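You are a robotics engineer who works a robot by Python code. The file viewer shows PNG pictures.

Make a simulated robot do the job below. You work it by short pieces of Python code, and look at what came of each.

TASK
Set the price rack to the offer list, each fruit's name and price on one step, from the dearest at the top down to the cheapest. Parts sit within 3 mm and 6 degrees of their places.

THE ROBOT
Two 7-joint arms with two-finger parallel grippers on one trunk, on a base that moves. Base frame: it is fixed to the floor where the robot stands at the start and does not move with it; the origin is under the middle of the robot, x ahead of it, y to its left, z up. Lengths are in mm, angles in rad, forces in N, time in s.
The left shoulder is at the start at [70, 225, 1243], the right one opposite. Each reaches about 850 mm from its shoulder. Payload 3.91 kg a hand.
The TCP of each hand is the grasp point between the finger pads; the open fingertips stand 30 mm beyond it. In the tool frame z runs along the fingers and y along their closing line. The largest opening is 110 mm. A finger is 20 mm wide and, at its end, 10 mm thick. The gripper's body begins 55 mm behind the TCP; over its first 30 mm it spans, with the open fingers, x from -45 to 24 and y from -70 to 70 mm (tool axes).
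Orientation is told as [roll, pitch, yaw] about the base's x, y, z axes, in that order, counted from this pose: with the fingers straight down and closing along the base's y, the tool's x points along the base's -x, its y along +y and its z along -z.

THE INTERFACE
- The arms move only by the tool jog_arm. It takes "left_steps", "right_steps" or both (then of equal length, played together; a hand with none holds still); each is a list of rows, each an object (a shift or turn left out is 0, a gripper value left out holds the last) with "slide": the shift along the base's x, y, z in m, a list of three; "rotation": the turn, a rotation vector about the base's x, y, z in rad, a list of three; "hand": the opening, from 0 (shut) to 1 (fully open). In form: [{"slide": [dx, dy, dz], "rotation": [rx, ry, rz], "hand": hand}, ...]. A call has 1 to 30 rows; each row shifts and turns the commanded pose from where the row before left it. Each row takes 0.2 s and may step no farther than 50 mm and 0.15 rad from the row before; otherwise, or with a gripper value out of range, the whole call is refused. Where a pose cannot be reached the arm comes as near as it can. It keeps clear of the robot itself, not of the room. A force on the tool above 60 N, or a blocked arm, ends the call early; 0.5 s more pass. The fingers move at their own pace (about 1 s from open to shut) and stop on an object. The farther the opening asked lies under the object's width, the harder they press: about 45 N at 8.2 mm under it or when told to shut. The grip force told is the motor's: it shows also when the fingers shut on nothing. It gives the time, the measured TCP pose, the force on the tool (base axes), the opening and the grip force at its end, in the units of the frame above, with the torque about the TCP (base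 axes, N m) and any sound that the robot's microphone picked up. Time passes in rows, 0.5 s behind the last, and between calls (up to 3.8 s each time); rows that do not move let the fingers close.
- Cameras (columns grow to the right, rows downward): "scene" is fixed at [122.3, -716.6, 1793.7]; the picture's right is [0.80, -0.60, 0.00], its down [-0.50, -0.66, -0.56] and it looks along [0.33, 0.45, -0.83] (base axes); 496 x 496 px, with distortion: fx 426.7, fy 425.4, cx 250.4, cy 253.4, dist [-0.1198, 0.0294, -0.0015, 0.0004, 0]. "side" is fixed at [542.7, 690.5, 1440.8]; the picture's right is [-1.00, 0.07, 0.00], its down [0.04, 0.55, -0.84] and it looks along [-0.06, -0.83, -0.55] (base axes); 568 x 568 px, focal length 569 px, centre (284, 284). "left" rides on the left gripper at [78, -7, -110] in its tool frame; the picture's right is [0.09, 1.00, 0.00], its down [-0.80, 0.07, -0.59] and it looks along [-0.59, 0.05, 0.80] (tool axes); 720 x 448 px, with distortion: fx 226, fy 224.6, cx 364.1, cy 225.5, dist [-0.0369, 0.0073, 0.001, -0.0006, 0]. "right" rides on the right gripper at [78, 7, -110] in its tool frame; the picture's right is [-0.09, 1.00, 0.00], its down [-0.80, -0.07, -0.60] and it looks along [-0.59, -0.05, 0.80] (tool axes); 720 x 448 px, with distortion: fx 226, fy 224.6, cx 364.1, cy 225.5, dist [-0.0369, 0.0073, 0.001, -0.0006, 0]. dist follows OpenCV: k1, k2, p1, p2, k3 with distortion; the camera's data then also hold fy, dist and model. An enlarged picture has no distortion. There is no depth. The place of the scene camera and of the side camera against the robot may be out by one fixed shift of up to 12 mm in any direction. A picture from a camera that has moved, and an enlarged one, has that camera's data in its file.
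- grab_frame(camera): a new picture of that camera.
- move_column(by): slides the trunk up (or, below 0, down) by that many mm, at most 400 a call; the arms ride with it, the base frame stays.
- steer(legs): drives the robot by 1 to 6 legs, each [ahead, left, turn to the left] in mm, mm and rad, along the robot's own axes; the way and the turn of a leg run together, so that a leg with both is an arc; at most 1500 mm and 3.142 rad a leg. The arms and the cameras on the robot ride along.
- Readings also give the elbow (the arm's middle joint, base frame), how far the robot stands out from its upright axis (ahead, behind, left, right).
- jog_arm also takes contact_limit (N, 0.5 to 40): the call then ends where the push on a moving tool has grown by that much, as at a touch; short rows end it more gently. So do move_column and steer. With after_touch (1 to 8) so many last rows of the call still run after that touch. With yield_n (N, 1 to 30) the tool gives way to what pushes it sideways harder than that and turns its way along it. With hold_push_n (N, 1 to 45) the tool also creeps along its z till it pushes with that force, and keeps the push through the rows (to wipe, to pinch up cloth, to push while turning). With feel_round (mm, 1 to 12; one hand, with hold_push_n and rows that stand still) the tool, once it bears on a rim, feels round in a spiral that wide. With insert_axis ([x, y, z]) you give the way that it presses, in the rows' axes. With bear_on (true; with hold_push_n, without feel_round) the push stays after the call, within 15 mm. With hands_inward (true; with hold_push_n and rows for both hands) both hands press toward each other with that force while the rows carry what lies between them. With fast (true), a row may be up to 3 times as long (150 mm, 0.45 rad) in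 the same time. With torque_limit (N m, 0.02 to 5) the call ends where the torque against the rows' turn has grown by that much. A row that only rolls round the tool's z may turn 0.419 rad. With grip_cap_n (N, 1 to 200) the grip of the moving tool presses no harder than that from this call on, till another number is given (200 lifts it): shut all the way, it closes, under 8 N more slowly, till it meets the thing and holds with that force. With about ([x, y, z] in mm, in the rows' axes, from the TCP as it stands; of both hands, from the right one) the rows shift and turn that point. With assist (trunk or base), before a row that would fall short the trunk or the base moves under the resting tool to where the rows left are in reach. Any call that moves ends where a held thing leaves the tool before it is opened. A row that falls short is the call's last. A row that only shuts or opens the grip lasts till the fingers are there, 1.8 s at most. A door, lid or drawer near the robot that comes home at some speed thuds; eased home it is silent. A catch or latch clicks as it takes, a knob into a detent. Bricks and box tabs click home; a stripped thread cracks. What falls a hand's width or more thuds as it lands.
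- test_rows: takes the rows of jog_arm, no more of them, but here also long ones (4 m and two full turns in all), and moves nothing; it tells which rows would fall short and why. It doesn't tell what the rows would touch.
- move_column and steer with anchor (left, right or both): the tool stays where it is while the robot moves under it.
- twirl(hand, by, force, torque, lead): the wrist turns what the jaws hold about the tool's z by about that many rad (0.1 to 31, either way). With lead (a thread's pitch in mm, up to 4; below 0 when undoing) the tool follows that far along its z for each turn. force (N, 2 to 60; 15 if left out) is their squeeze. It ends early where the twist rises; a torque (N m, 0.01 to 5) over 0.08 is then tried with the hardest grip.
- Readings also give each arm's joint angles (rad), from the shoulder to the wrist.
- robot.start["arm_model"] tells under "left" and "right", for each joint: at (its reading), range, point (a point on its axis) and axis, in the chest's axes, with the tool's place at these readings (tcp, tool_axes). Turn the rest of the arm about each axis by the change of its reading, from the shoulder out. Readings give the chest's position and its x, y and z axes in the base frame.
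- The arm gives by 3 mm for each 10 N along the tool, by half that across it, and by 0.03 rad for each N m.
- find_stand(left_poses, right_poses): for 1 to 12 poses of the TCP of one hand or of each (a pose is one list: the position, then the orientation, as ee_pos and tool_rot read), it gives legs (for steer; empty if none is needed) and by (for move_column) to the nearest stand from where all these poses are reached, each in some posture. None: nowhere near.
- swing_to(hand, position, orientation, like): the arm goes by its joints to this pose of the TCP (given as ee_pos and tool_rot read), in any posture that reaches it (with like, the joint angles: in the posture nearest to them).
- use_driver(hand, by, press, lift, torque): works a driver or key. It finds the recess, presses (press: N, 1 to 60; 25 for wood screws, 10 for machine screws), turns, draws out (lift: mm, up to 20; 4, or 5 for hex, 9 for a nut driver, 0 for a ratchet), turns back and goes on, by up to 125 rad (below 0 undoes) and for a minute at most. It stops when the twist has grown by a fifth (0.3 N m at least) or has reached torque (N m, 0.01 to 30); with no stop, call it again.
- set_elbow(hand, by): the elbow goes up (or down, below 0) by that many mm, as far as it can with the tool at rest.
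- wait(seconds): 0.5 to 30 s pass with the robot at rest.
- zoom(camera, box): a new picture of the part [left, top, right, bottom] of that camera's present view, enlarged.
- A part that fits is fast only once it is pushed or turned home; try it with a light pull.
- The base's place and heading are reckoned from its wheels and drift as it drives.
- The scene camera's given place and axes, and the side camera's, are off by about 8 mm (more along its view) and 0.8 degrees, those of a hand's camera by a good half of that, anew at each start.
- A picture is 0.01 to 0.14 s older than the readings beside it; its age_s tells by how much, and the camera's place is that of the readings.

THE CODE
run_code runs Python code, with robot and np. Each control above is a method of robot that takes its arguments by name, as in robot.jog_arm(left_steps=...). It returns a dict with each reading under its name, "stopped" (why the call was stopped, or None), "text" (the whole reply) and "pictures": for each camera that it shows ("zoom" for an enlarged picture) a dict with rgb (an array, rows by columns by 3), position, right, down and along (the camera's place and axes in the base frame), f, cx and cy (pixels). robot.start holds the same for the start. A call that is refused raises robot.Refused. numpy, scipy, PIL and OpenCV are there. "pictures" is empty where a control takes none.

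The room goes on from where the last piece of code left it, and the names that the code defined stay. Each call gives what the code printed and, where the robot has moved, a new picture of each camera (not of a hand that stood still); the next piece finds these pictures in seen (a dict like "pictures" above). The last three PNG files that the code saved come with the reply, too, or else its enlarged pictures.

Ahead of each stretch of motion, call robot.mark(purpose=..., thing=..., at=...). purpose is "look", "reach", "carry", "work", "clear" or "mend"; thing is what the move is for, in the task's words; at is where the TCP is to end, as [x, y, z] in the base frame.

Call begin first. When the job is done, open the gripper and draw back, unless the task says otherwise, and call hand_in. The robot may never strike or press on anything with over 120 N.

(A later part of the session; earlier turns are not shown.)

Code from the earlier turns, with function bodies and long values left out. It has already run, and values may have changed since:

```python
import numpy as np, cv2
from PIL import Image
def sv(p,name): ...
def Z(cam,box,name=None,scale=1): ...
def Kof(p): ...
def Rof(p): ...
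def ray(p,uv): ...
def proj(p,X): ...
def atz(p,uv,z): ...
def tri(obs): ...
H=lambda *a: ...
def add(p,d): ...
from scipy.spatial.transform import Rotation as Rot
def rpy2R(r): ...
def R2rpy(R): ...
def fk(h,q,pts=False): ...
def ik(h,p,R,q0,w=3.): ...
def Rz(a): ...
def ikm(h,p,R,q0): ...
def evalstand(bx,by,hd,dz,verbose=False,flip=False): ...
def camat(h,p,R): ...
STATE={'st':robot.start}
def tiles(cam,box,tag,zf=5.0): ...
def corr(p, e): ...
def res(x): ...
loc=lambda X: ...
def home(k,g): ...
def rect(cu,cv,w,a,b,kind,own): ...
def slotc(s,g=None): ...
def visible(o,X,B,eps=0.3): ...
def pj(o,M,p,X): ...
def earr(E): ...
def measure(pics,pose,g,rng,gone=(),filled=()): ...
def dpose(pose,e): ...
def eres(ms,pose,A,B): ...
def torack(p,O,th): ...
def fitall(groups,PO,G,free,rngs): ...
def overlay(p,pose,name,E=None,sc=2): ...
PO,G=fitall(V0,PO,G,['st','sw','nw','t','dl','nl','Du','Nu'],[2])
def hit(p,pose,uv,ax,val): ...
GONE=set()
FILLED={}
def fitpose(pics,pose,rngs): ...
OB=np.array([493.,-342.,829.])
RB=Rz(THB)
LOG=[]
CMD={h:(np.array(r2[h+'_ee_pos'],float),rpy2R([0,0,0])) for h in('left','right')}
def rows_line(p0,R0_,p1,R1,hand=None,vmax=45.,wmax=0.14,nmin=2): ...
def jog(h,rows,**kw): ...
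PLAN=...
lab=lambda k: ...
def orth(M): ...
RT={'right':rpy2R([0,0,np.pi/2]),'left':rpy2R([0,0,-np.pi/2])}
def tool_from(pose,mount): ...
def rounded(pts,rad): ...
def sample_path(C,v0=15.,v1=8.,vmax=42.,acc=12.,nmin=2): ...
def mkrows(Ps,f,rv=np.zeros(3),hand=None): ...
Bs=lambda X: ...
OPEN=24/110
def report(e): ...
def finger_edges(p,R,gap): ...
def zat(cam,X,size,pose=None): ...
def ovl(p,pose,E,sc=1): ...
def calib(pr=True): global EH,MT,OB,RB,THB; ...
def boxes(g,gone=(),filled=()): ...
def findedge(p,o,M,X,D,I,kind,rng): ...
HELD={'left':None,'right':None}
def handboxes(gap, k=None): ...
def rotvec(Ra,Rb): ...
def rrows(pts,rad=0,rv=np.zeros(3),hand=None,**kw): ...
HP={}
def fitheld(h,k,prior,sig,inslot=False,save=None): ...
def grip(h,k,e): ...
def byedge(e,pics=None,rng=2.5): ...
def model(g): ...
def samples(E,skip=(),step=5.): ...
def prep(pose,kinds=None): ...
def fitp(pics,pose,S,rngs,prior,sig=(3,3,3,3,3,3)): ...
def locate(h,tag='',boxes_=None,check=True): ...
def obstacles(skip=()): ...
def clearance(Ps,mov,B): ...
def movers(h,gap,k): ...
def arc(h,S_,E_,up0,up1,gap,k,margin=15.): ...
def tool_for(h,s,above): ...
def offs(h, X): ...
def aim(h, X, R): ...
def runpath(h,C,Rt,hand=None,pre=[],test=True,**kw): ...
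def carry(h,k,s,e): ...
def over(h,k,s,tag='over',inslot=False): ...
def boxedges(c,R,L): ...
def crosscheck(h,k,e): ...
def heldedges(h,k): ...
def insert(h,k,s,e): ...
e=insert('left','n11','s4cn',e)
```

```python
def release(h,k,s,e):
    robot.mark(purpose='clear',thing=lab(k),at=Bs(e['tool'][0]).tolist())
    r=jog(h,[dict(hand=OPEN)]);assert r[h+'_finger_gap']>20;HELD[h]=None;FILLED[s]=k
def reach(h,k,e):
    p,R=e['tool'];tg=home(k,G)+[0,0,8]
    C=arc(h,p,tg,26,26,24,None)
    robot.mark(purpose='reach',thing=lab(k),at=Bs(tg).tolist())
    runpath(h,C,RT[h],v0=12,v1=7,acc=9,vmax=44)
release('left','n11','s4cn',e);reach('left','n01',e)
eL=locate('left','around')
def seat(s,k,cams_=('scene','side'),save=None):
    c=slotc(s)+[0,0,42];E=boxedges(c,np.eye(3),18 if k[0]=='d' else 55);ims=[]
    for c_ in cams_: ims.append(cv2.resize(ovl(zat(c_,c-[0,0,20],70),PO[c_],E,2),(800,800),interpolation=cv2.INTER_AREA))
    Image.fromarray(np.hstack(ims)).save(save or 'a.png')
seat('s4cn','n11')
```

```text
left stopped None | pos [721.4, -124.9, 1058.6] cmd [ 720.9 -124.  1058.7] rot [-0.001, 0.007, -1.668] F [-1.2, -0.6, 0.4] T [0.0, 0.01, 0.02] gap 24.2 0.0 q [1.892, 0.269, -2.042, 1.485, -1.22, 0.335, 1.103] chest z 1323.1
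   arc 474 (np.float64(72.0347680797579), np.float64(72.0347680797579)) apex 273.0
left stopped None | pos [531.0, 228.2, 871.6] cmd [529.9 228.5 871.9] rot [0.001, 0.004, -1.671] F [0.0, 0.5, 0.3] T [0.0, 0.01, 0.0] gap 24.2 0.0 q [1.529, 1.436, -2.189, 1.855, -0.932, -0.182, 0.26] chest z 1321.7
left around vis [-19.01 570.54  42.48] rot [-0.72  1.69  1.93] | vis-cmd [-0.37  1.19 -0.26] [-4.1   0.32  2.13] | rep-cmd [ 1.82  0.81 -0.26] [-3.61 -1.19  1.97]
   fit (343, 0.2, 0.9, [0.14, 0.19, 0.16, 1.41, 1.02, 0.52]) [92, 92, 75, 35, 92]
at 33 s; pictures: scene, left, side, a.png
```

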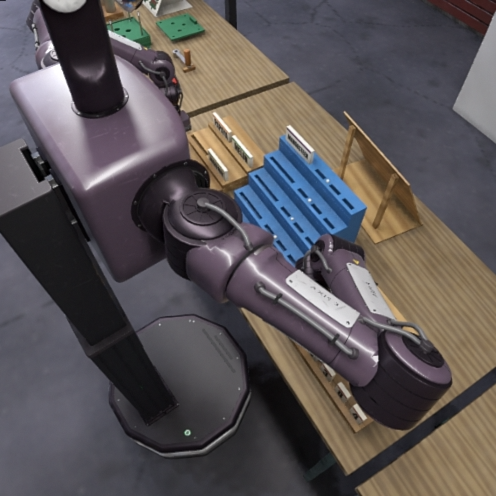

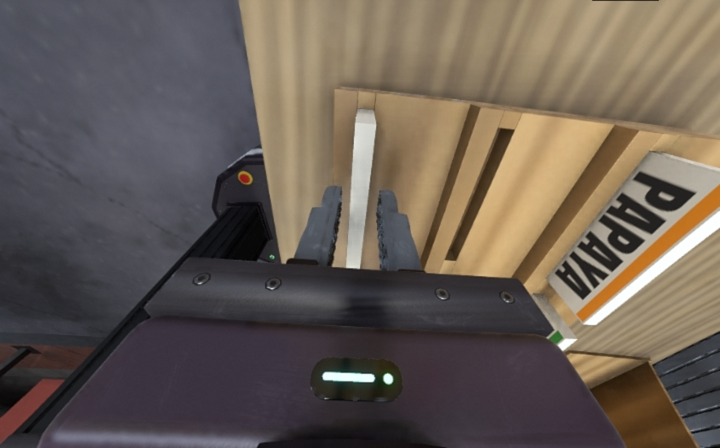

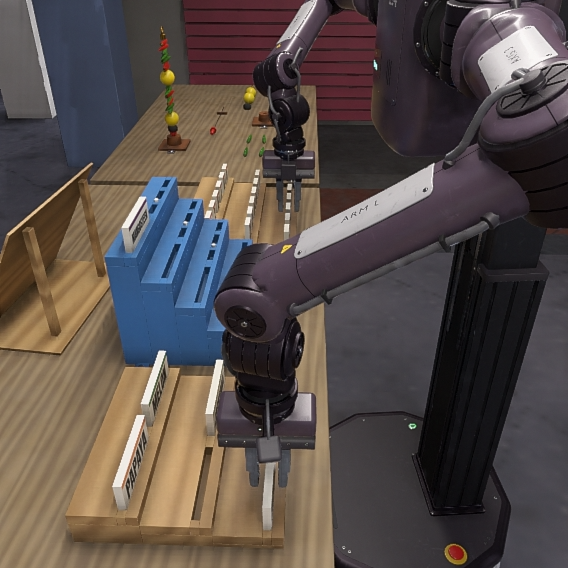

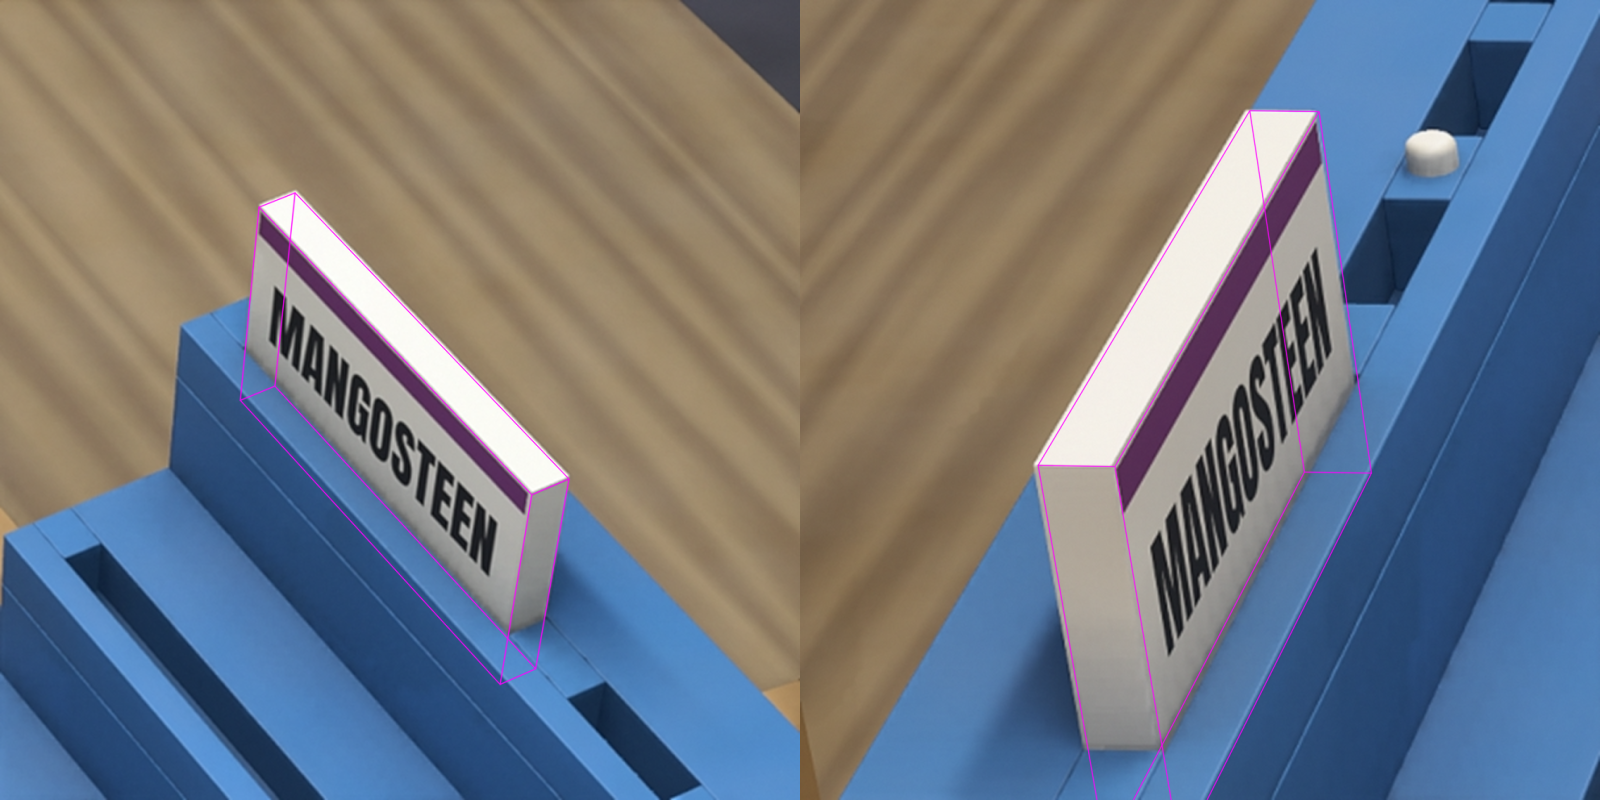

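```python
def grip(h,k,e):
    p,R=e['tool'];d=home(k,G)+[0,0,8]-p;rv=rotvec(RT[h],R);rv=np.where(abs(rv)>0.004,rv,0)
    assert abs(d[0])<5 and abs(d[1])<6 and abs(d[2])<4
    if abs(d[1])<2: d[1]=0
    if abs(d[2])<1.5: d[2]=0
    rows=[dict(slide=(RB@d/1000).tolist(),rotation=(RB@rv).tolist(),**({'hand':0} if abs(d[0])<1.2 else {})),dict(hand=0)]
    robot.mark(purpose='reach',thing=lab(k),at=Bs(p+d).tolist())
    r=jog(h,rows,grip_cap_n=25);GONE.add(k);HELD[h]=k
    assert 8<r[h+'_finger_gap']<10.5 and np.linalg.norm(r[h+'_ft_force'])<10
    e2=locate(h,'gripped',check=False)
    if np.linalg.norm(e2['tool'][0]-(p+d))>2 or e2['info'][2]<0.6: print('   (weak fit, using the earlier one)');e2['tool']=(p+d,Rot.from_rotvec(rv).as_matrix()@R)
    p,R=e2['tool'];Q_=R@RT[h].T
    prior=np.r_[Q_.T@(home(k,G)-p),Rot.from_matrix(Q_.T).as_rotvec()*1000];print('   prior',prior)
    fitheld(h,k,prior,np.array([1,.5,.2,3,10,10]),True);return e2
h,k,s='right','d01','s4c1'
e=locate(h,'hover');p,R=e['tool'];tg=home(k,G)+[0,0,8]
robot.mark(purpose='reach',thing=lab(k),at=Bs(tg).tolist())
r=jog(h,rrows([p,tg+[0,0,26],tg],rad=8,rv=rotvec(RT[h],R),hand=OPEN,vmax=22,v0=10,v1=7,acc=6))
e=locate(h,'around');e=grip(h,k,e);e=carry(h,k,s,e)
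```

```text
right hover vis [ -23.05 -130.22   80.74] rot [ 0.9  -0.18  0.81] | vis-cmd [-3.26 -0.2   0.11] [ 0.9  -0.18  0.42] | rep-cmd [-1.75  0.77  0.75] [ 1.58  1.22 -1.03]
   fit (747, 0.16, 0.83, [0.07, 0.1, 0.05, 0.56, 0.36, 0.27]) [245, 245, 245, 245, 245]
right stopped None | pos [458.5, -468.4, 870.3] cmd [ 460.6 -468.3  871. ] rot [0.001, 0.002, 1.472] F [-0.4, -0.1, 0.0] T [-0.02, 0.0, -0.02] gap 24.2 0.2 q [1.361, 1.285, -2.161, 2.211, -0.92, -0.492, 0.878] chest z 1321.7
right around vis [ -20.08 -130.67   42.29] rot [ 1.03 -0.08  0.46] | vis-cmd [-3.33  0.13  0.4 ] [ 1.92 -0.26  0.88] | rep-cmd [-2.24 -0.18  0.07] [ 0.93  0.12 -0.12]
   fit (520, 0.18, 0.83, [0.06, 0.08, 0.04, 0.56, 0.4, 0.28]) [200, 201, 200, 200, 200]
right stopped None | pos [458.3, -468.4, 870.4] cmd [ 460.7 -468.3  871. ] rot [0.003, 0.001, 1.469] F [1.2, 1.0, 0.0] T [0.08, -0.03, -0.01] gap 8.9 30.4 q [1.36, 1.285, -2.159, 2.211, -0.922, -0.49, 0.878] chest z 1321.7
right gripped vis [ -19.71 -130.75   41.78] rot [-0.8   3.33  0.34] | vis-cmd [-3.05  0.05 -0.1 ] [0.09 3.15 0.76] | rep-cmd [-3.08 -1.   -1.27] [1.96 3.51 0.95]
   fit (392, 0.22, 0.82, [0.07, 0.09, 0.07, 0.68, 0.52, 0.35]) [164, 164, 164, 164, 164]
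   prior [-0.26 -0.24 -7.78  0.8  -3.33 -0.34]
   held [ 0.1  -0.37 -7.62  2.3  -1.06 -2.11] n [ 0  8  8 16 13 23  0] res 0.14 bottom [  0.16  -0.24 -65.62]
   arc 451 (np.float64(137.25649741300475), np.float64(65.25649741300474)) apex 274.0
right stopped None | pos [710.8, -218.6, 1079.7] cmd [ 712.2 -218.2 1080.7] rot [0.001, -0.001, 1.468] F [0.4, 0.0, 0.6] T [0.0, 0.0, 0.01] gap 8.9 30.6 q [1.95, 0.182, -2.039, 1.484, -1.208, 0.403, 1.391] chest z 1323.1
right over vis [205.69 143.44 251.21] rot [-1.56  1.73 -0.41] | vis-cmd [-2.42 -0.09 -0.37] [ 1.33  0.58 -2.32] | rep-cmd [-1.88  0.38 -1.06] [ 3.78  0.17 -5.04]
   fit (1397, 0.14, 0.96, [0.05, 0.07, 0.07, 0.21, 0.18, 0.17]) [592, 592, 592, 592, 592]
   held [ 0.08 -0.41 -7.49 -0.58  0.37 -0.72] n [ 0  8 28  8 25 44 10] res 0.17 bottom [  0.05  -0.44 -65.49]
   part bottom - slot [-0.37 -0.11  5.72] rot [-2.15  2.1  -1.13]
at 40 s; pictures: scene, right, side, c.png, b.png
```

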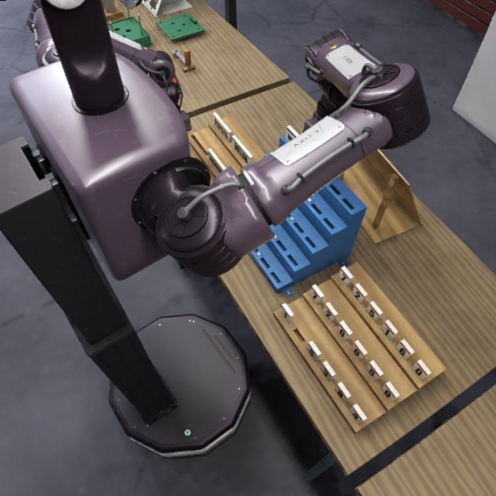

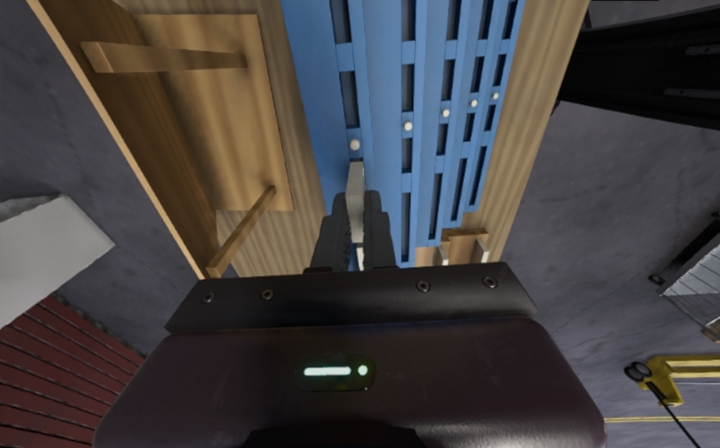

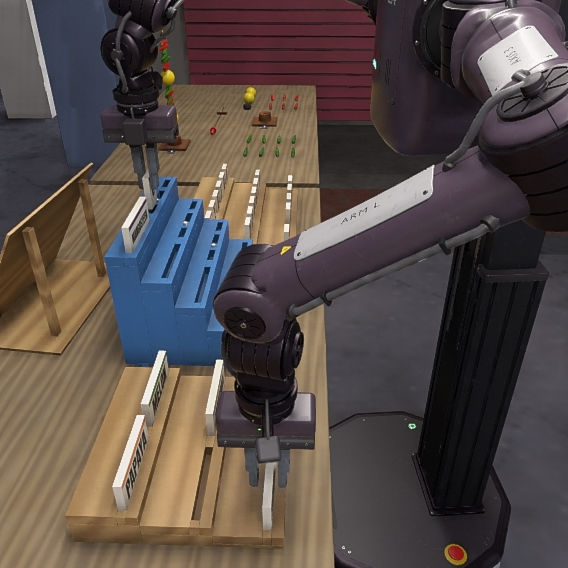

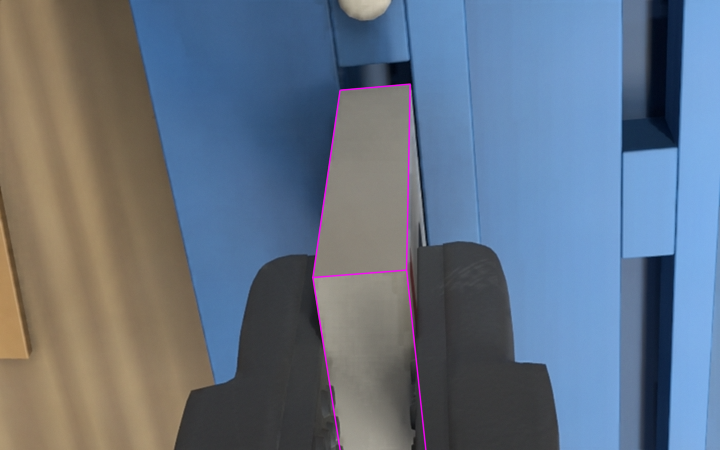

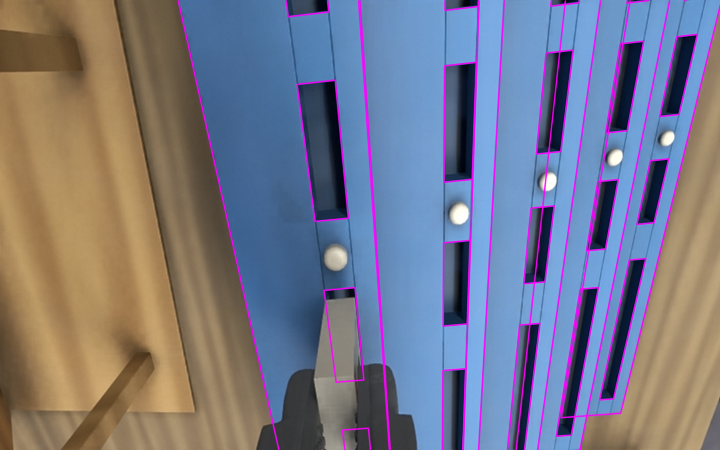

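```python
def seated(h,e):
    b=e['bottom'];F=np.array(e['st'][h+'_ft_force'])
    assert b[2]<-14.3 and abs(b[0])<1.6 and abs(b[1])<1.6 and np.linalg.norm(F)<14,(b,F)
e=insert(h,k,s,e);seated(h,e);release(h,k,s,e);reach(h,'d22',e);eR=locate(h,'around');seat(s,k)
```

```text
right stopped None | pos [710.8, -217.7, 1059.4] cmd [ 712.6 -218.1 1058.6] rot [0.0, 0.001, 1.469] F [1.6, 0.3, 0.5] T [0.0, -0.12, 0.02] gap 8.9 30.8 q [1.909, 0.176, -2.051, 1.478, -1.183, 0.363, 1.396] chest z 1323.2
right in vis [205.48 143.95 230.05] rot [-1.43 -1.65  0.06] | vis-cmd [-3.    0.31  0.58] [ 1.46 -2.8  -1.84] | rep-cmd [-1.28  0.59 -0.47] [ 1.89 -2.1  -2.02]
   fit (1266, 0.14, 0.95, [0.04, 0.06, 0.06, 0.21, 0.17, 0.18]) [551, 551, 551, 551, 551]
   held [ 0.06 -0.38 -7.44  5.67 -1.55  2.29] n [ 0  8 29 14  7 34  0] res 0.1 bottom [  0.15  -0.05 -65.44]
   part bottom - slot [ -0.27   0.8  -15.4 ] rot [ 4.24 -3.2   2.36]
right stopped None | pos [710.3, -219.5, 1057.7] cmd [ 712.6 -218.1 1058.6] rot [0.0, 0.002, 1.468] F [1.2, 0.5, 0.2] T [0.01, 0.02, 0.01] gap 23.8 0.0 q [1.909, 0.178, -2.053, 1.478, -1.183, 0.365, 1.395] chest z 1323.1
   arc 398 (np.float64(62.33441418241315), np.float64(62.33441418241315)) apex 270.0
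right stopped None | pos [621.3, -542.2, 901.6] cmd [ 623.7 -541.4  901. ] rot [-0.001, 0.003, 1.47] F [-0.6, 0.1, 0.7] T [0.01, 0.03, 0.0] gap 23.8 0.1 q [1.585, 1.115, -2.128, 1.735, -1.03, -0.082, 0.698] chest z 1324.8
right around vis [ 150.06 -187.88   71.88] rot [-2.09  0.19 -0.06] | vis-cmd [-2.9  -0.93 -0.02] [-0.82  0.14  0.02] | rep-cmd [-2.07 -0.27  0.7 ] [ 0.36 -0.19 -1.  ]
   fit (495, 0.12, 0.92, [0.05, 0.08, 0.05, 0.58, 0.33, 0.24]) [188, 188, 188, 188, 188]
at 48 s; pictures: scene, right, side, c.png, b.png, a.png
```

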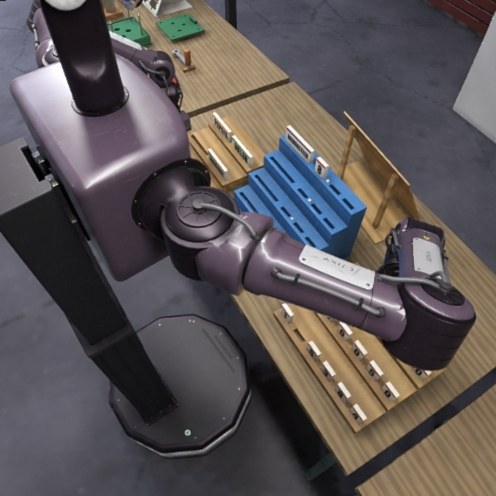

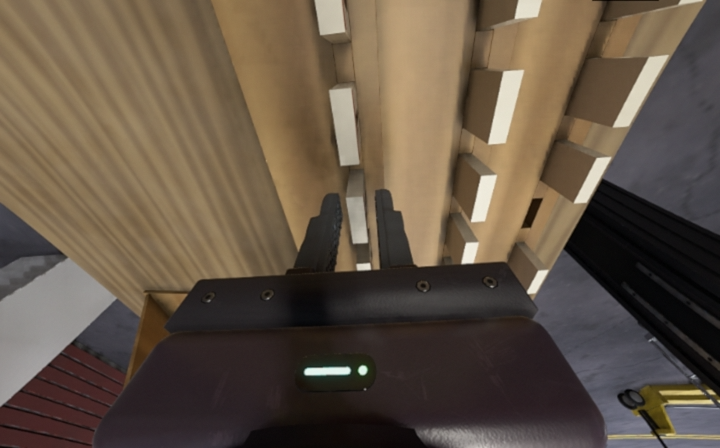

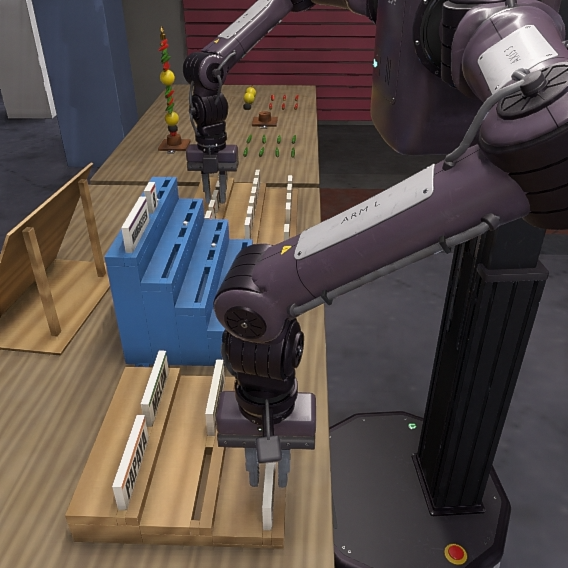

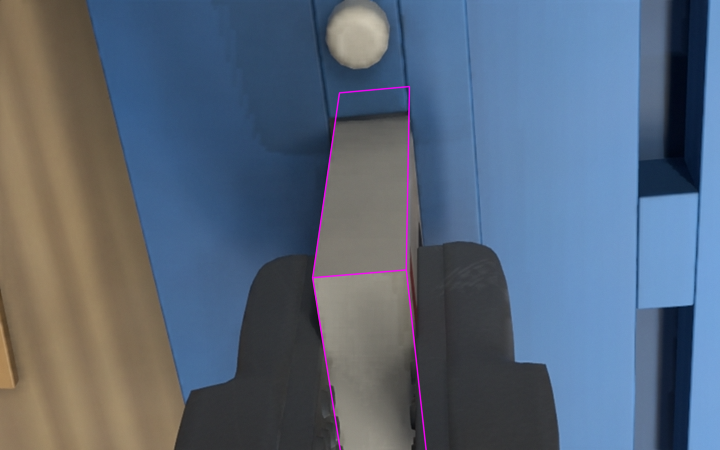

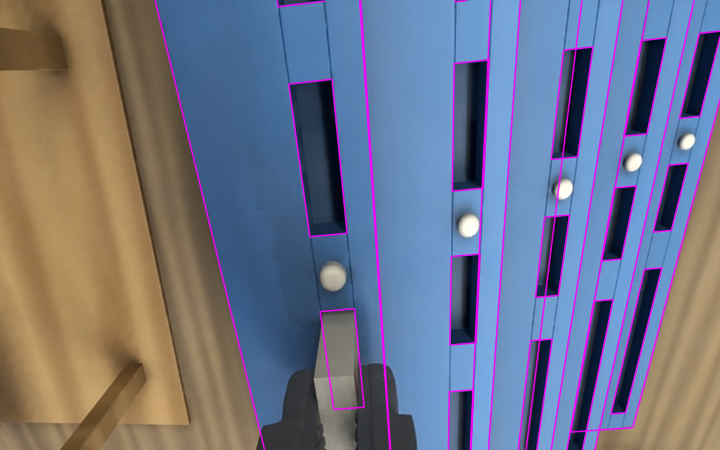

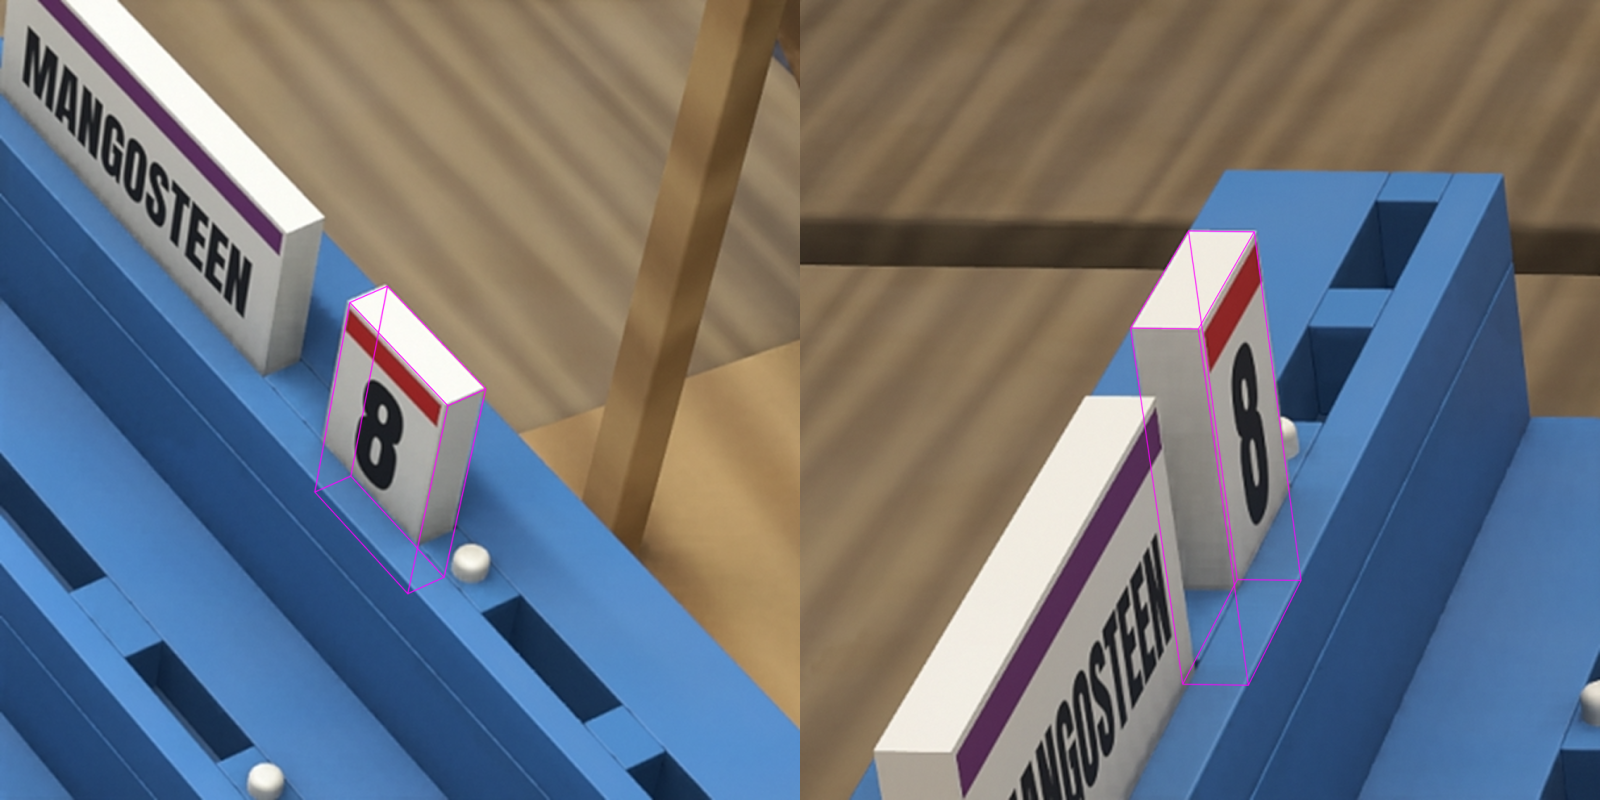

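```python
def insert(h,k,s,e):
    b=e['bottom'];rv=-e['prot']/1000;rv=np.where(abs(rv)>0.005,rv,0)
    assert abs(b[0])<4 and abs(b[1])<4 and 2<b[2]<11 and abs(rv).max()<0.05 and HP[h+'n'][6]>=4
    d=-b-np.cross(rv,[0,0,-66.]);dz=b[2]+16.9
    rows=[dict(slide=(RB@[d[0],d[1]-0.2,-2.5]/1000).tolist(),rotation=(RB@rv).tolist())]+[dict(slide=[0,0,-(dz-4.5)/4/1000])]*4+[dict(slide=[0,0,-0.002])]
    r=jog(h,rows,contact_limit=10)
    e=over(h,k,s,'in',True);e['stopped']=r['stopped']
    if r['stopped']:
        print(r['text']);pa,Ra=aim(h,*e['tool']);CMD[h]=(Bs(pa),CMD[h][1])
    return e
def cycle(i):
    global e
    k,s=PLAN[i];h='left' if k[0]=='n' else 'right';print('=====',i,lab(k),s)
    e=LOG[-1] if (LOG[-1]['h']==h and LOG[-1]['tag']=='around' and LOG[-1]['st']['clock']==STATE['st']['clock']) else locate(h,'around')
    e=grip(h,k,e);HP[h][4:]=[2,-2] if h=='left' else [0,-0.5]
    e=carry(h,k,s,e);e=insert(h,k,s,e);seated(h,e);release(h,k,s,e)
    nx=[a for a,b in PLAN[i+1:] if a[0]==k[0]]
    if nx: reach(h,nx[0],e);locate(h,'around');seat(s,k)
cycle(2)
```

```text
===== 2 digit 5 s4c2
right stopped None | pos [620.8, -542.0, 901.6] cmd [ 623.7 -541.3  901. ] rot [0.001, 0.003, 1.47] F [0.7, 0.5, 1.0] T [-0.03, -0.09, -0.01] gap 9.0 23.9 q [1.583, 1.115, -2.126, 1.737, -1.033, -0.084, 0.7] chest z 1324.8
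right gripped vis [ 149.69 -187.52   71.95] rot [-3.14  1.99  0.48] | vis-cmd [-3.21 -0.58  0.05] [-1.87  1.94  0.56] | rep-cmd [-2.65 -1.23  0.32] [-0.57  0.7  -0.65]
   fit (349, 0.13, 0.95, [0.06, 0.09, 0.05, 0.59, 0.35, 0.28]) [169, 169, 169, 169, 169]
   prior [ 0.32  0.55 -7.94  3.14 -1.99 -0.48]
   held [ 0.08  0.44 -7.84  4.83 -1.62  0.76] n [ 1  8 32 18  3 34  0] res 0.11 bottom [  0.18   0.72 -65.84]
   arc 371 (np.float64(149.3869340623194), np.float64(53.386934062319405)) apex 274.0
right stopped None | pos [703.9, -277.4, 1081.7] cmd [ 706.3 -278.6 1081.3] rot [-0.001, 0.003, 1.47] F [-0.4, -0.3, -0.2] T [0.01, -0.02, -0.01] gap 9.0 24.1 q [1.962, 0.37, -2.028, 1.614, -1.246, 0.347, 1.319] chest z 1322.7
right over vis [205.    83.14 253.07] rot [-2.95  0.09 -0.37] | vis-cmd [-3.41  0.3   0.88] [ 2.79  0.61 -2.88] | rep-cmd [-2.1   0.02  0.87] [ 3.25  1.84 -3.22]
   fit (1394, 0.13, 0.95, [0.05, 0.06, 0.06, 0.21, 0.18, 0.18]) [587, 587, 587, 587, 587]
   held [ 0.07  0.38 -7.72  2.14 -0.39 -0.39] n [ 0  8 36 10 22 44 10] res 0.16 bottom [  0.09   0.5  -65.72]
   part bottom - slot [-0.91  0.45  7.34] rot [-0.81 -0.3  -0.76]
right stopped None | pos [704.6, -279.9, 1059.5] cmd [ 707.2 -279.3 1057.1] rot [0.001, 0.002, 1.47] F [-1.2, 0.8, 2.0] T [0.01, 0.02, 0.02] gap 9.0 23.7 q [1.932, 0.361, -2.068, 1.611, -1.194, 0.319, 1.328] chest z 1322.8
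right in vis [205.68  82.22 230.4 ] rot [-1.71  0.76  0.34] | vis-cmd [-3.64  0.03  2.46] [ 4.04  1.29 -2.18] | rep-cmd [-3.55  1.06  1.74] [ 3.64  2.41 -3.99]
   fit (1272, 0.12, 0.95, [0.05, 0.06, 0.06, 0.21, 0.17, 0.19]) [550, 550, 550, 550, 550]
   held [ 0.06  0.38 -7.63  8.17 -1.38  1.22] n [ 0  8 34 13 14 34  0] res 0.16 bottom [  0.14   0.86 -65.63]
   part bottom - slot [ -0.24  -0.03 -15.23] rot [ 6.46 -0.62  1.55]
right stopped None | pos [705.2, -280.7, 1056.0] cmd [ 707.2 -279.3 1057.1] rot [0.001, 0.003, 1.468] F [-0.1, 0.7, 0.4] T [0.0, 0.0, 0.0] gap 23.9 0.1 q [1.929, 0.361, -2.068, 1.609, -1.194, 0.318, 1.326] chest z 1322.7
   arc 495 (np.float64(66.11289522751525), np.float64(66.11289522751525)) apex 272.0
right stopped None | pos [604.6, -709.6, 900.0] cmd [ 606.2 -707.5  901.4] rot [0.001, 0.002, 1.468] F [-0.1, -0.4, -0.9] T [0.01, -0.03, -0.01] gap 23.9 0.0 q [1.56, 1.335, -2.1, 1.435, -1.035, 0.065, 0.223] chest z 1322.4
right around vis [ 149.47 -355.45   72.11] rot [-1.5   1.78 -0.6 ] | vis-cmd [-2.92 -1.45 -0.12] [-2.78  1.85 -0.21] | rep-cmd [-2.03 -1.    1.08] [-1.9   0.47 -0.27]
   fit (302, 0.09, 0.91, [0.09, 0.14, 0.09, 0.91, 0.57, 0.33]) [143, 143, 143, 143, 143]
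at 60 s; pictures: scene, right, side, c.png, b.png, a.png
```

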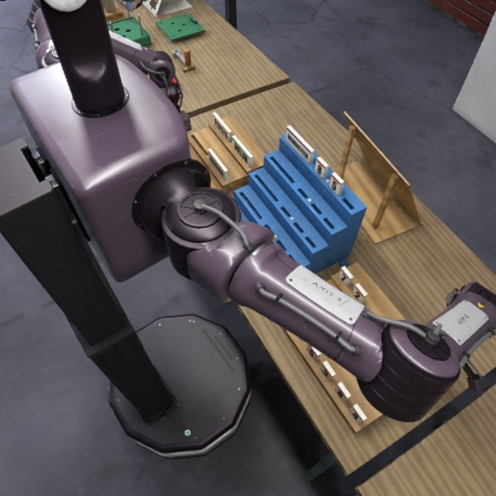

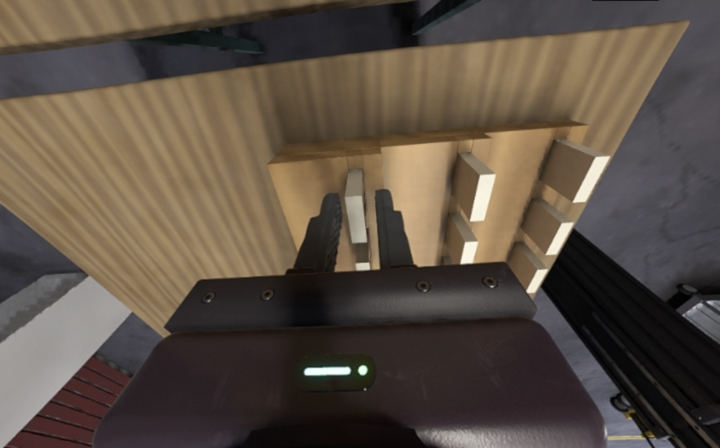

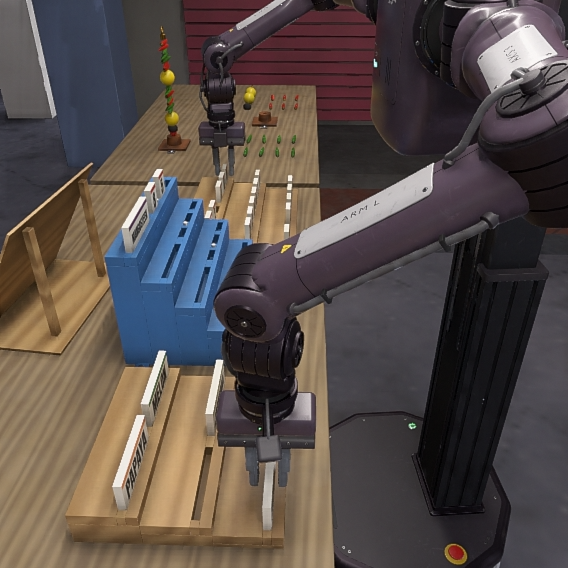

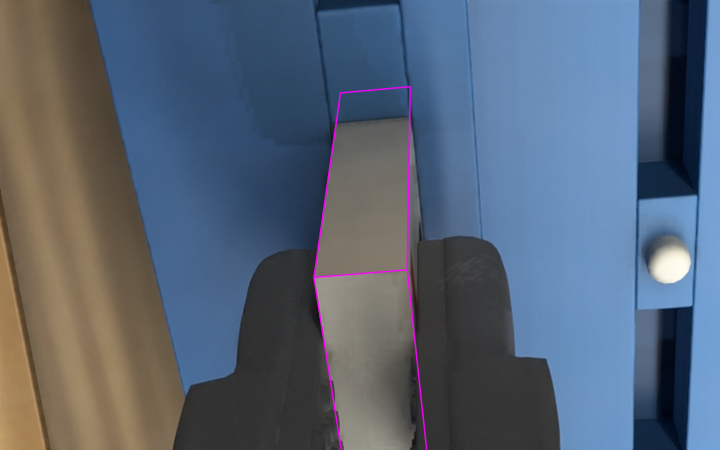

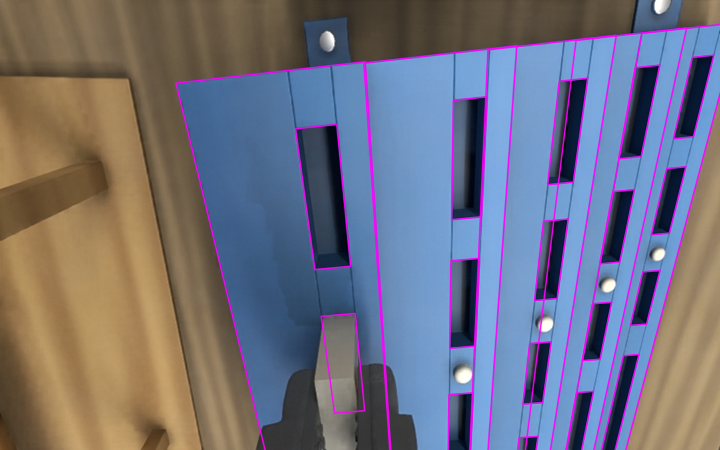

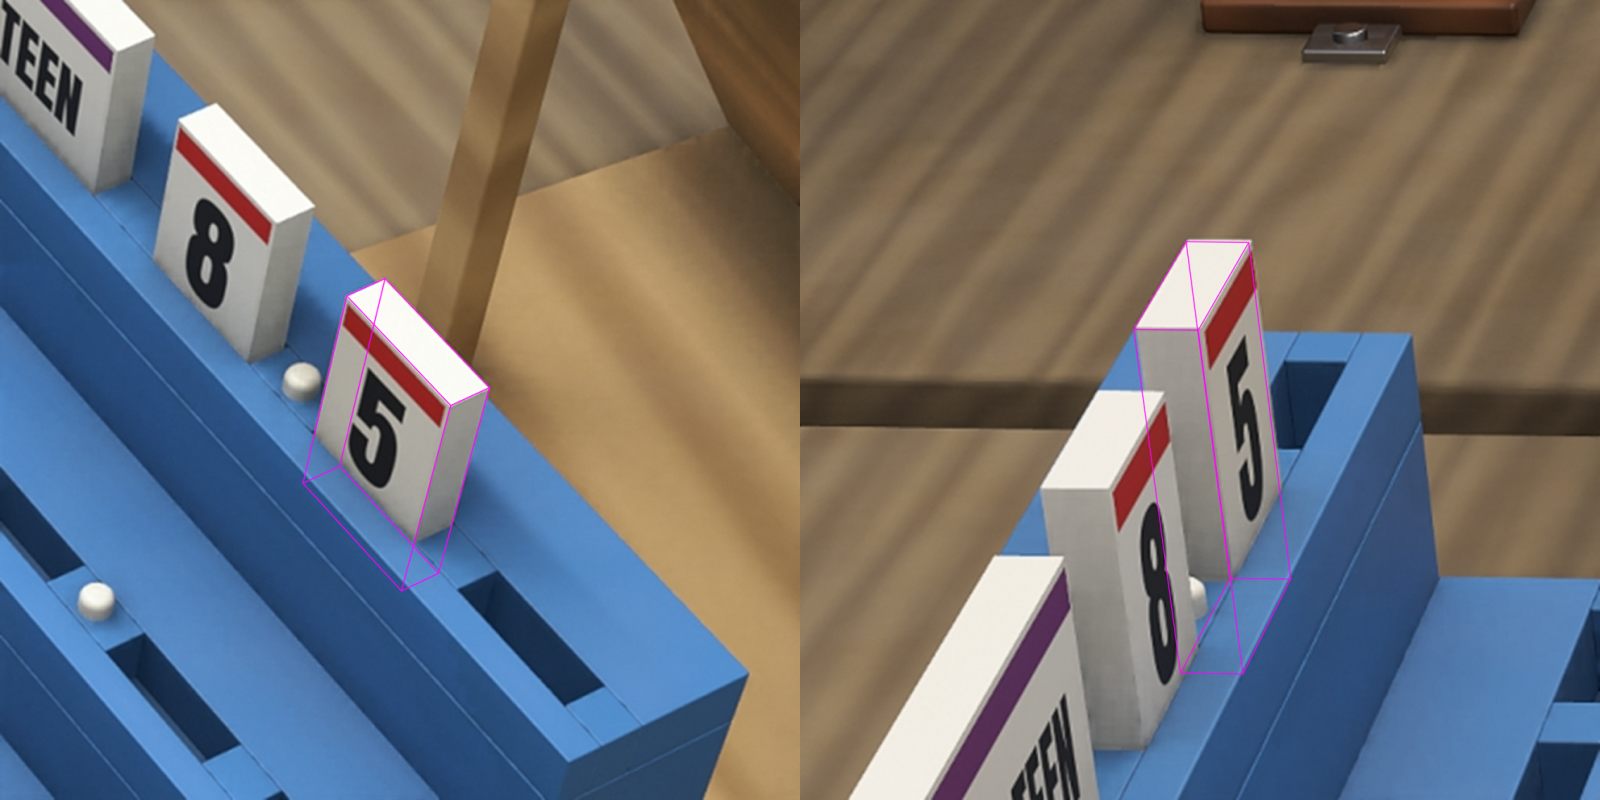

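```python
def over(h,k,s,tag='over',inslot=False):
    e=locate(h,tag);fitheld(h,k,HP[h],np.array([1,1,.1,10,5,5]),inslot,'/tmp/held.bmp')
    p,R=e['tool'];Q_=R@RT[h].T;Rp=Q_@Rot.from_rotvec(HP[h][3:]/1000).as_matrix();e['bottom']=p+Q_@HP[h][:3]+Rp@[0,0,-58]-slotc(s);e['prot']=Rot.from_matrix(Rp).as_rotvec()*1000
    print('   part bottom - slot',e['bottom'],'rot',e['prot']);return e
def insert(h,k,s,e):
    b=e['bottom'];rv=-e['prot']/1000;rv=np.where(abs(rv)>0.005,rv,0)
    assert abs(b[0])<4 and abs(b[1])<4 and 2<b[2]<11 and abs(rv).max()<0.05 and HP[h+'n'][6]>=4
    d=-b-np.cross(rv,[0,0,-66.]);dz=b[2]+16.4
    rows=[dict(slide=(RB@[d[0],d[1]-0.15,-2.5]/1000).tolist(),rotation=(RB@rv).tolist())]+[dict(slide=[0,0,-(dz-4.5)/4/1000])]*4+[dict(slide=[0,0,-0.002])]
    r=jog(h,rows,contact_limit=10)
    e=over(h,k,s,'in',True);e['stopped']=r['stopped']
    if r['stopped']:
        print(r['text']);pa,Ra=aim(h,*e['tool']);CMD[h]=(Bs(pa),CMD[h][1])
    return e
cycle(3)
```

```text
===== 3 digit 0 s4c3
right stopped None | pos [604.4, -709.8, 899.7] cmd [ 606.7 -707.5  901.4] rot [0.002, -0.004, 1.47] F [-0.1, -1.1, 0.4] T [0.0, -0.01, -0.01] gap 9.0 22.5 q [1.557, 1.337, -2.098, 1.431, -1.031, 0.073, 0.216] chest z 1322.4
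right gripped vis [ 149.75 -355.3    72.2 ] rot [5.74 0.61 0.41] | vis-cmd [-3.17 -1.3  -0.03] [4.45 0.67 0.81] | rep-cmd [-1.56 -1.55  0.56] [5.55 1.57 1.37]
   fit (157, 0.08, 0.98, [0.1, 0.18, 0.13, 1.08, 0.59, 0.56]) [101, 101, 101, 101, 101]
   prior [ 0.25  0.25 -8.2  -5.74 -0.61 -0.41]
   held [ 0.08 -0.05 -8.11 -3.89 -0.67  0.57] n [ 3  8 20 20  2 34  0] res 0.07 bottom [  0.12  -0.27 -66.11]
   arc 480 (np.float64(166.55592622648476), np.float64(58.55592622648474)) apex 279.0
right stopped None | pos [699.9, -331.5, 1080.6] cmd [ 701.7 -330.2 1080.8] rot [0.0, -0.002, 1.471] F [-0.5, -0.3, 0.1] T [-0.01, 0.0, -0.01] gap 9.0 22.9 q [2.014, 0.511, -2.107, 1.709, -1.211, 0.337, 1.257] chest z 1323.9
right over vis [205.45  29.89 251.63] rot [2.33 0.21 0.52] | vis-cmd [-3.58 -1.13 -0.04] [ 0.3   0.67 -2.33] | rep-cmd [-3.51 -1.02  0.34] [-0.12  1.13 -2.48]
   fit (1292, 0.12, 0.94, [0.07, 0.06, 0.08, 0.22, 0.23, 0.18]) [555, 555, 555, 555, 555]
   held [ 0.05 -0.05 -8.07 -7.37  0.11 -0.39] n [ 0  2 32  7 36 44 10] res 0.17 bottom [  0.05  -0.47 -66.07]
   part bottom - slot [-0.52 -1.43  5.56] rot [-5.04  0.32  0.14]
right stopped None | pos [700.9, -331.1, 1059.7] cmd [ 702.3 -329.3 1058.8] rot [0.002, -0.004, 1.471] F [1.0, 1.6, 0.8] T [0.08, -0.01, -0.02] gap 9.0 22.5 q [1.967, 0.504, -2.117, 1.693, -1.18, 0.3, 1.255] chest z 1324.0
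right in vis [206.25  30.75 230.78] rot [4.2  0.93 0.59] | vis-cmd [-3.3  -1.22  1.08] [-2.88  1.4  -2.25] | rep-cmd [-0.9  -0.7  -0.75] [-1.97  1.47 -2.98]
   fit (1179, 0.12, 0.93, [0.06, 0.06, 0.08, 0.23, 0.22, 0.18]) [515, 515, 515, 515, 515]
   held [ 0.05 -0.09 -8.   -9.37  1.23 -0.69] n [ 1  8 33 14 31 34  0] res 0.25 bottom [ -0.03  -0.64 -66.  ]
   part bottom - slot [  0.16  -0.61 -15.21] rot [-5.18  2.15 -0.09]
right stopped None | pos [699.5, -331.6, 1059.1] cmd [ 702.3 -329.3 1058.8] rot [0.002, -0.002, 1.471] F [-0.2, 0.7, -0.7] T [0.01, 0.02, 0.05] gap 23.8 0.1 q [1.967, 0.504, -2.117, 1.693, -1.182, 0.3, 1.257] chest z 1323.9
   arc 424 (np.float64(65.8091223816023), np.float64(53.80912238160229)) apex 271.0
right stopped None | pos [525.3, -645.2, 886.7] cmd [ 527.9 -643.3  886.2] rot [0.002, -0.004, 1.471] F [0.4, -0.1, -0.3] T [0.05, -0.01, -0.01] gap 23.8 0.0 q [1.721, 1.525, -2.33, 1.815, -0.972, -0.129, 0.349] chest z 1323.7
right around vis [  64.66 -300.27   57.31] rot [ 4.24  1.79 -0.01] | vis-cmd [-3.31 -2.22  0.27] [2.86 2.77 0.31] | rep-cmd [-3.23 -1.39  0.01] [3.75 3.81 0.03]
   fit (513, 0.14, 0.92, [0.06, 0.09, 0.03, 0.65, 0.38, 0.27]) [185, 185, 186, 186, 186]
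at 72 s; pictures: scene, right, side, a.png
```

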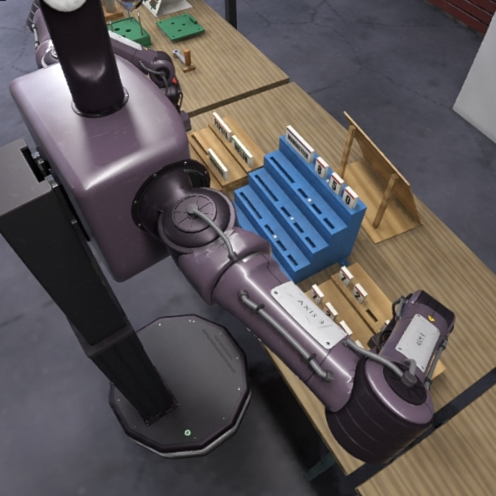

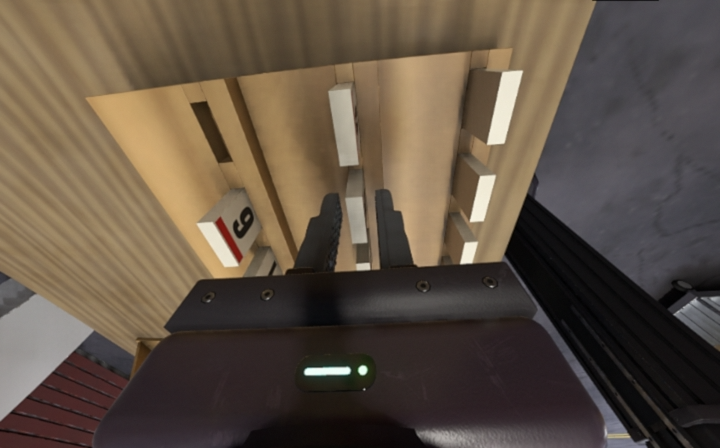

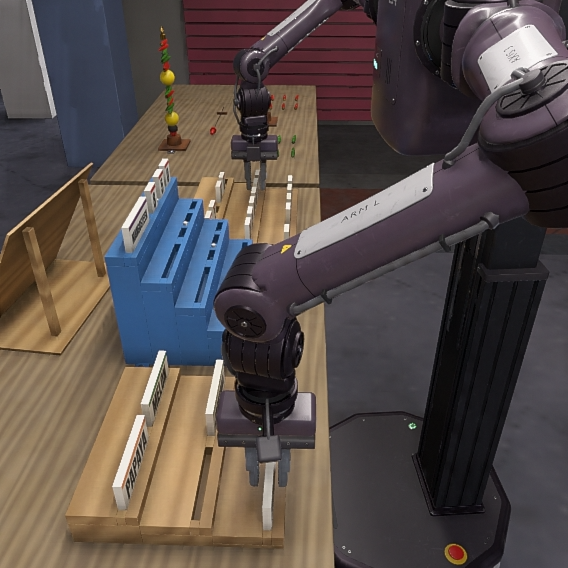

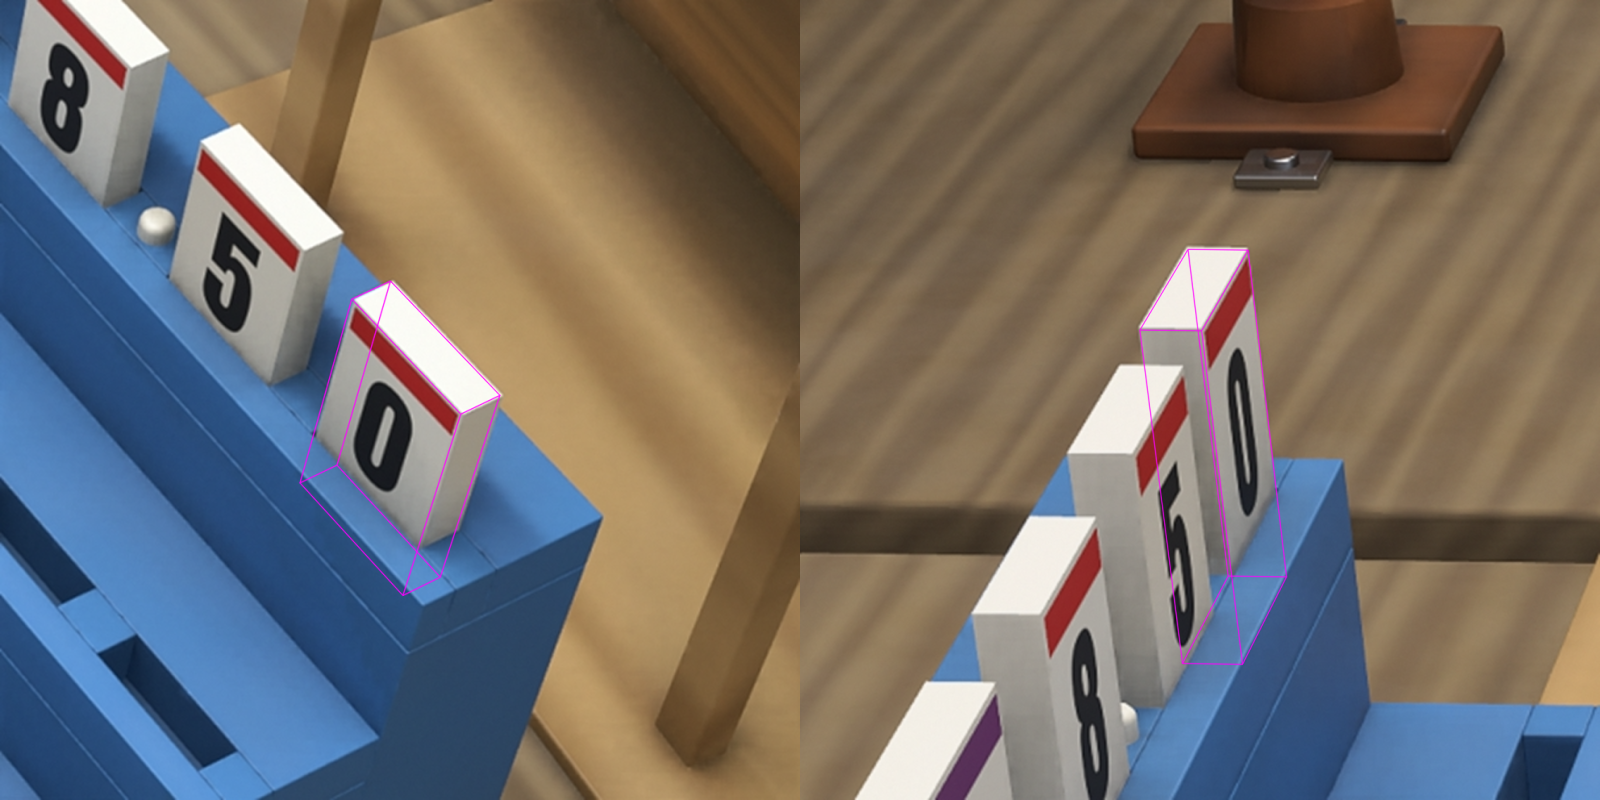

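```python
k,s=PLAN[4];h='left'
e=locate(h,'around');e=grip(h,k,e);HP[h][4:]=[2,-2];e=carry(h,k,s,e)
p=zat('side',e['tool'][0]+[10,0,0],150);sv(p,'a.png');Image.open('/tmp/held.bmp').save('b.png')
```

```text
left around vis [-18.83 570.03  42.45] rot [-0.53  1.59  2.12] | vis-cmd [-0.19  0.68 -0.29] [-3.91  0.22  2.32] | rep-cmd [ 1.35  0.72 -0.41] [-3.04 -1.12  2.3 ]
   fit (345, 0.18, 0.92, [0.14, 0.19, 0.15, 1.39, 1.0, 0.52]) [92, 92, 92, 45, 92]
left stopped None | pos [531.0, 227.5, 871.3] cmd [528.7 228.6 871.9] rot [-0.001, 0.004, -1.671] F [1.5, -0.5, 0.0] T [0.0, -0.09, -0.06] gap 9.5 26.3 q [1.482, 1.443, -2.143, 1.855, -0.932, -0.188, 0.255] chest z 1323.7
left gripped vis [-19.93 569.96  42.16] rot [2.59 1.75 1.92] | vis-cmd [-0.12  0.61 -0.58] [-0.79  0.38  2.12] | rep-cmd [ 1.33 -0.78 -0.31] [0.65 0.52 2.32]
   fit (194, 0.18, 0.89, [0.25, 0.41, 0.32, 2.02, 1.95, 1.41]) [34, 39, 34, 34, 34]
   prior [-0.05  0.02 -8.16 -2.59 -1.75 -1.92]
   held [ 0.04 -0.02 -8.11 -2.07  2.16 -0.78] n [15  9 20  0 17 17  0] res 0.06 bottom [ -0.09  -0.14 -66.11]
   arc 455 (np.float64(152.22777947302072), np.float64(56.227779473020654)) apex 233.0
left stopped None | pos [674.0, -119.4, 1036.3] cmd [ 673.2 -118.1 1035.8] rot [-0.004, 0.004, -1.672] F [0.2, -0.2, -0.6] T [0.03, 0.04, -0.02] gap 9.1 25.2 q [1.869, 0.356, -2.026, 1.693, -1.196, 0.234, 1.218] chest z 1321.1
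left over vis [158.87 239.14 206.72] rot [4.2  2.48 2.86] | vis-cmd [-0.28  0.03  0.05] [-0.61  4.99  3.61] | rep-cmd [ 0.83 -1.12 -0.52] [-1.12  6.54  4.94]
   fit (913, 0.18, 0.92, [0.07, 0.08, 0.07, 0.3, 0.26, 0.27]) [381, 381, 380, 381, 381]
   held [ 0.04 -0.08 -8.08 -2.33  1.38 -0.52] n [14 10 19  0 24 24 10] res 0.16 bottom [ -0.04  -0.22 -66.08]
   part bottom - slot [ 0.67 -0.81  5.64] rot [1.87 3.85 2.35]
at 77 s; pictures: scene, left, side, a.png, b.png
```

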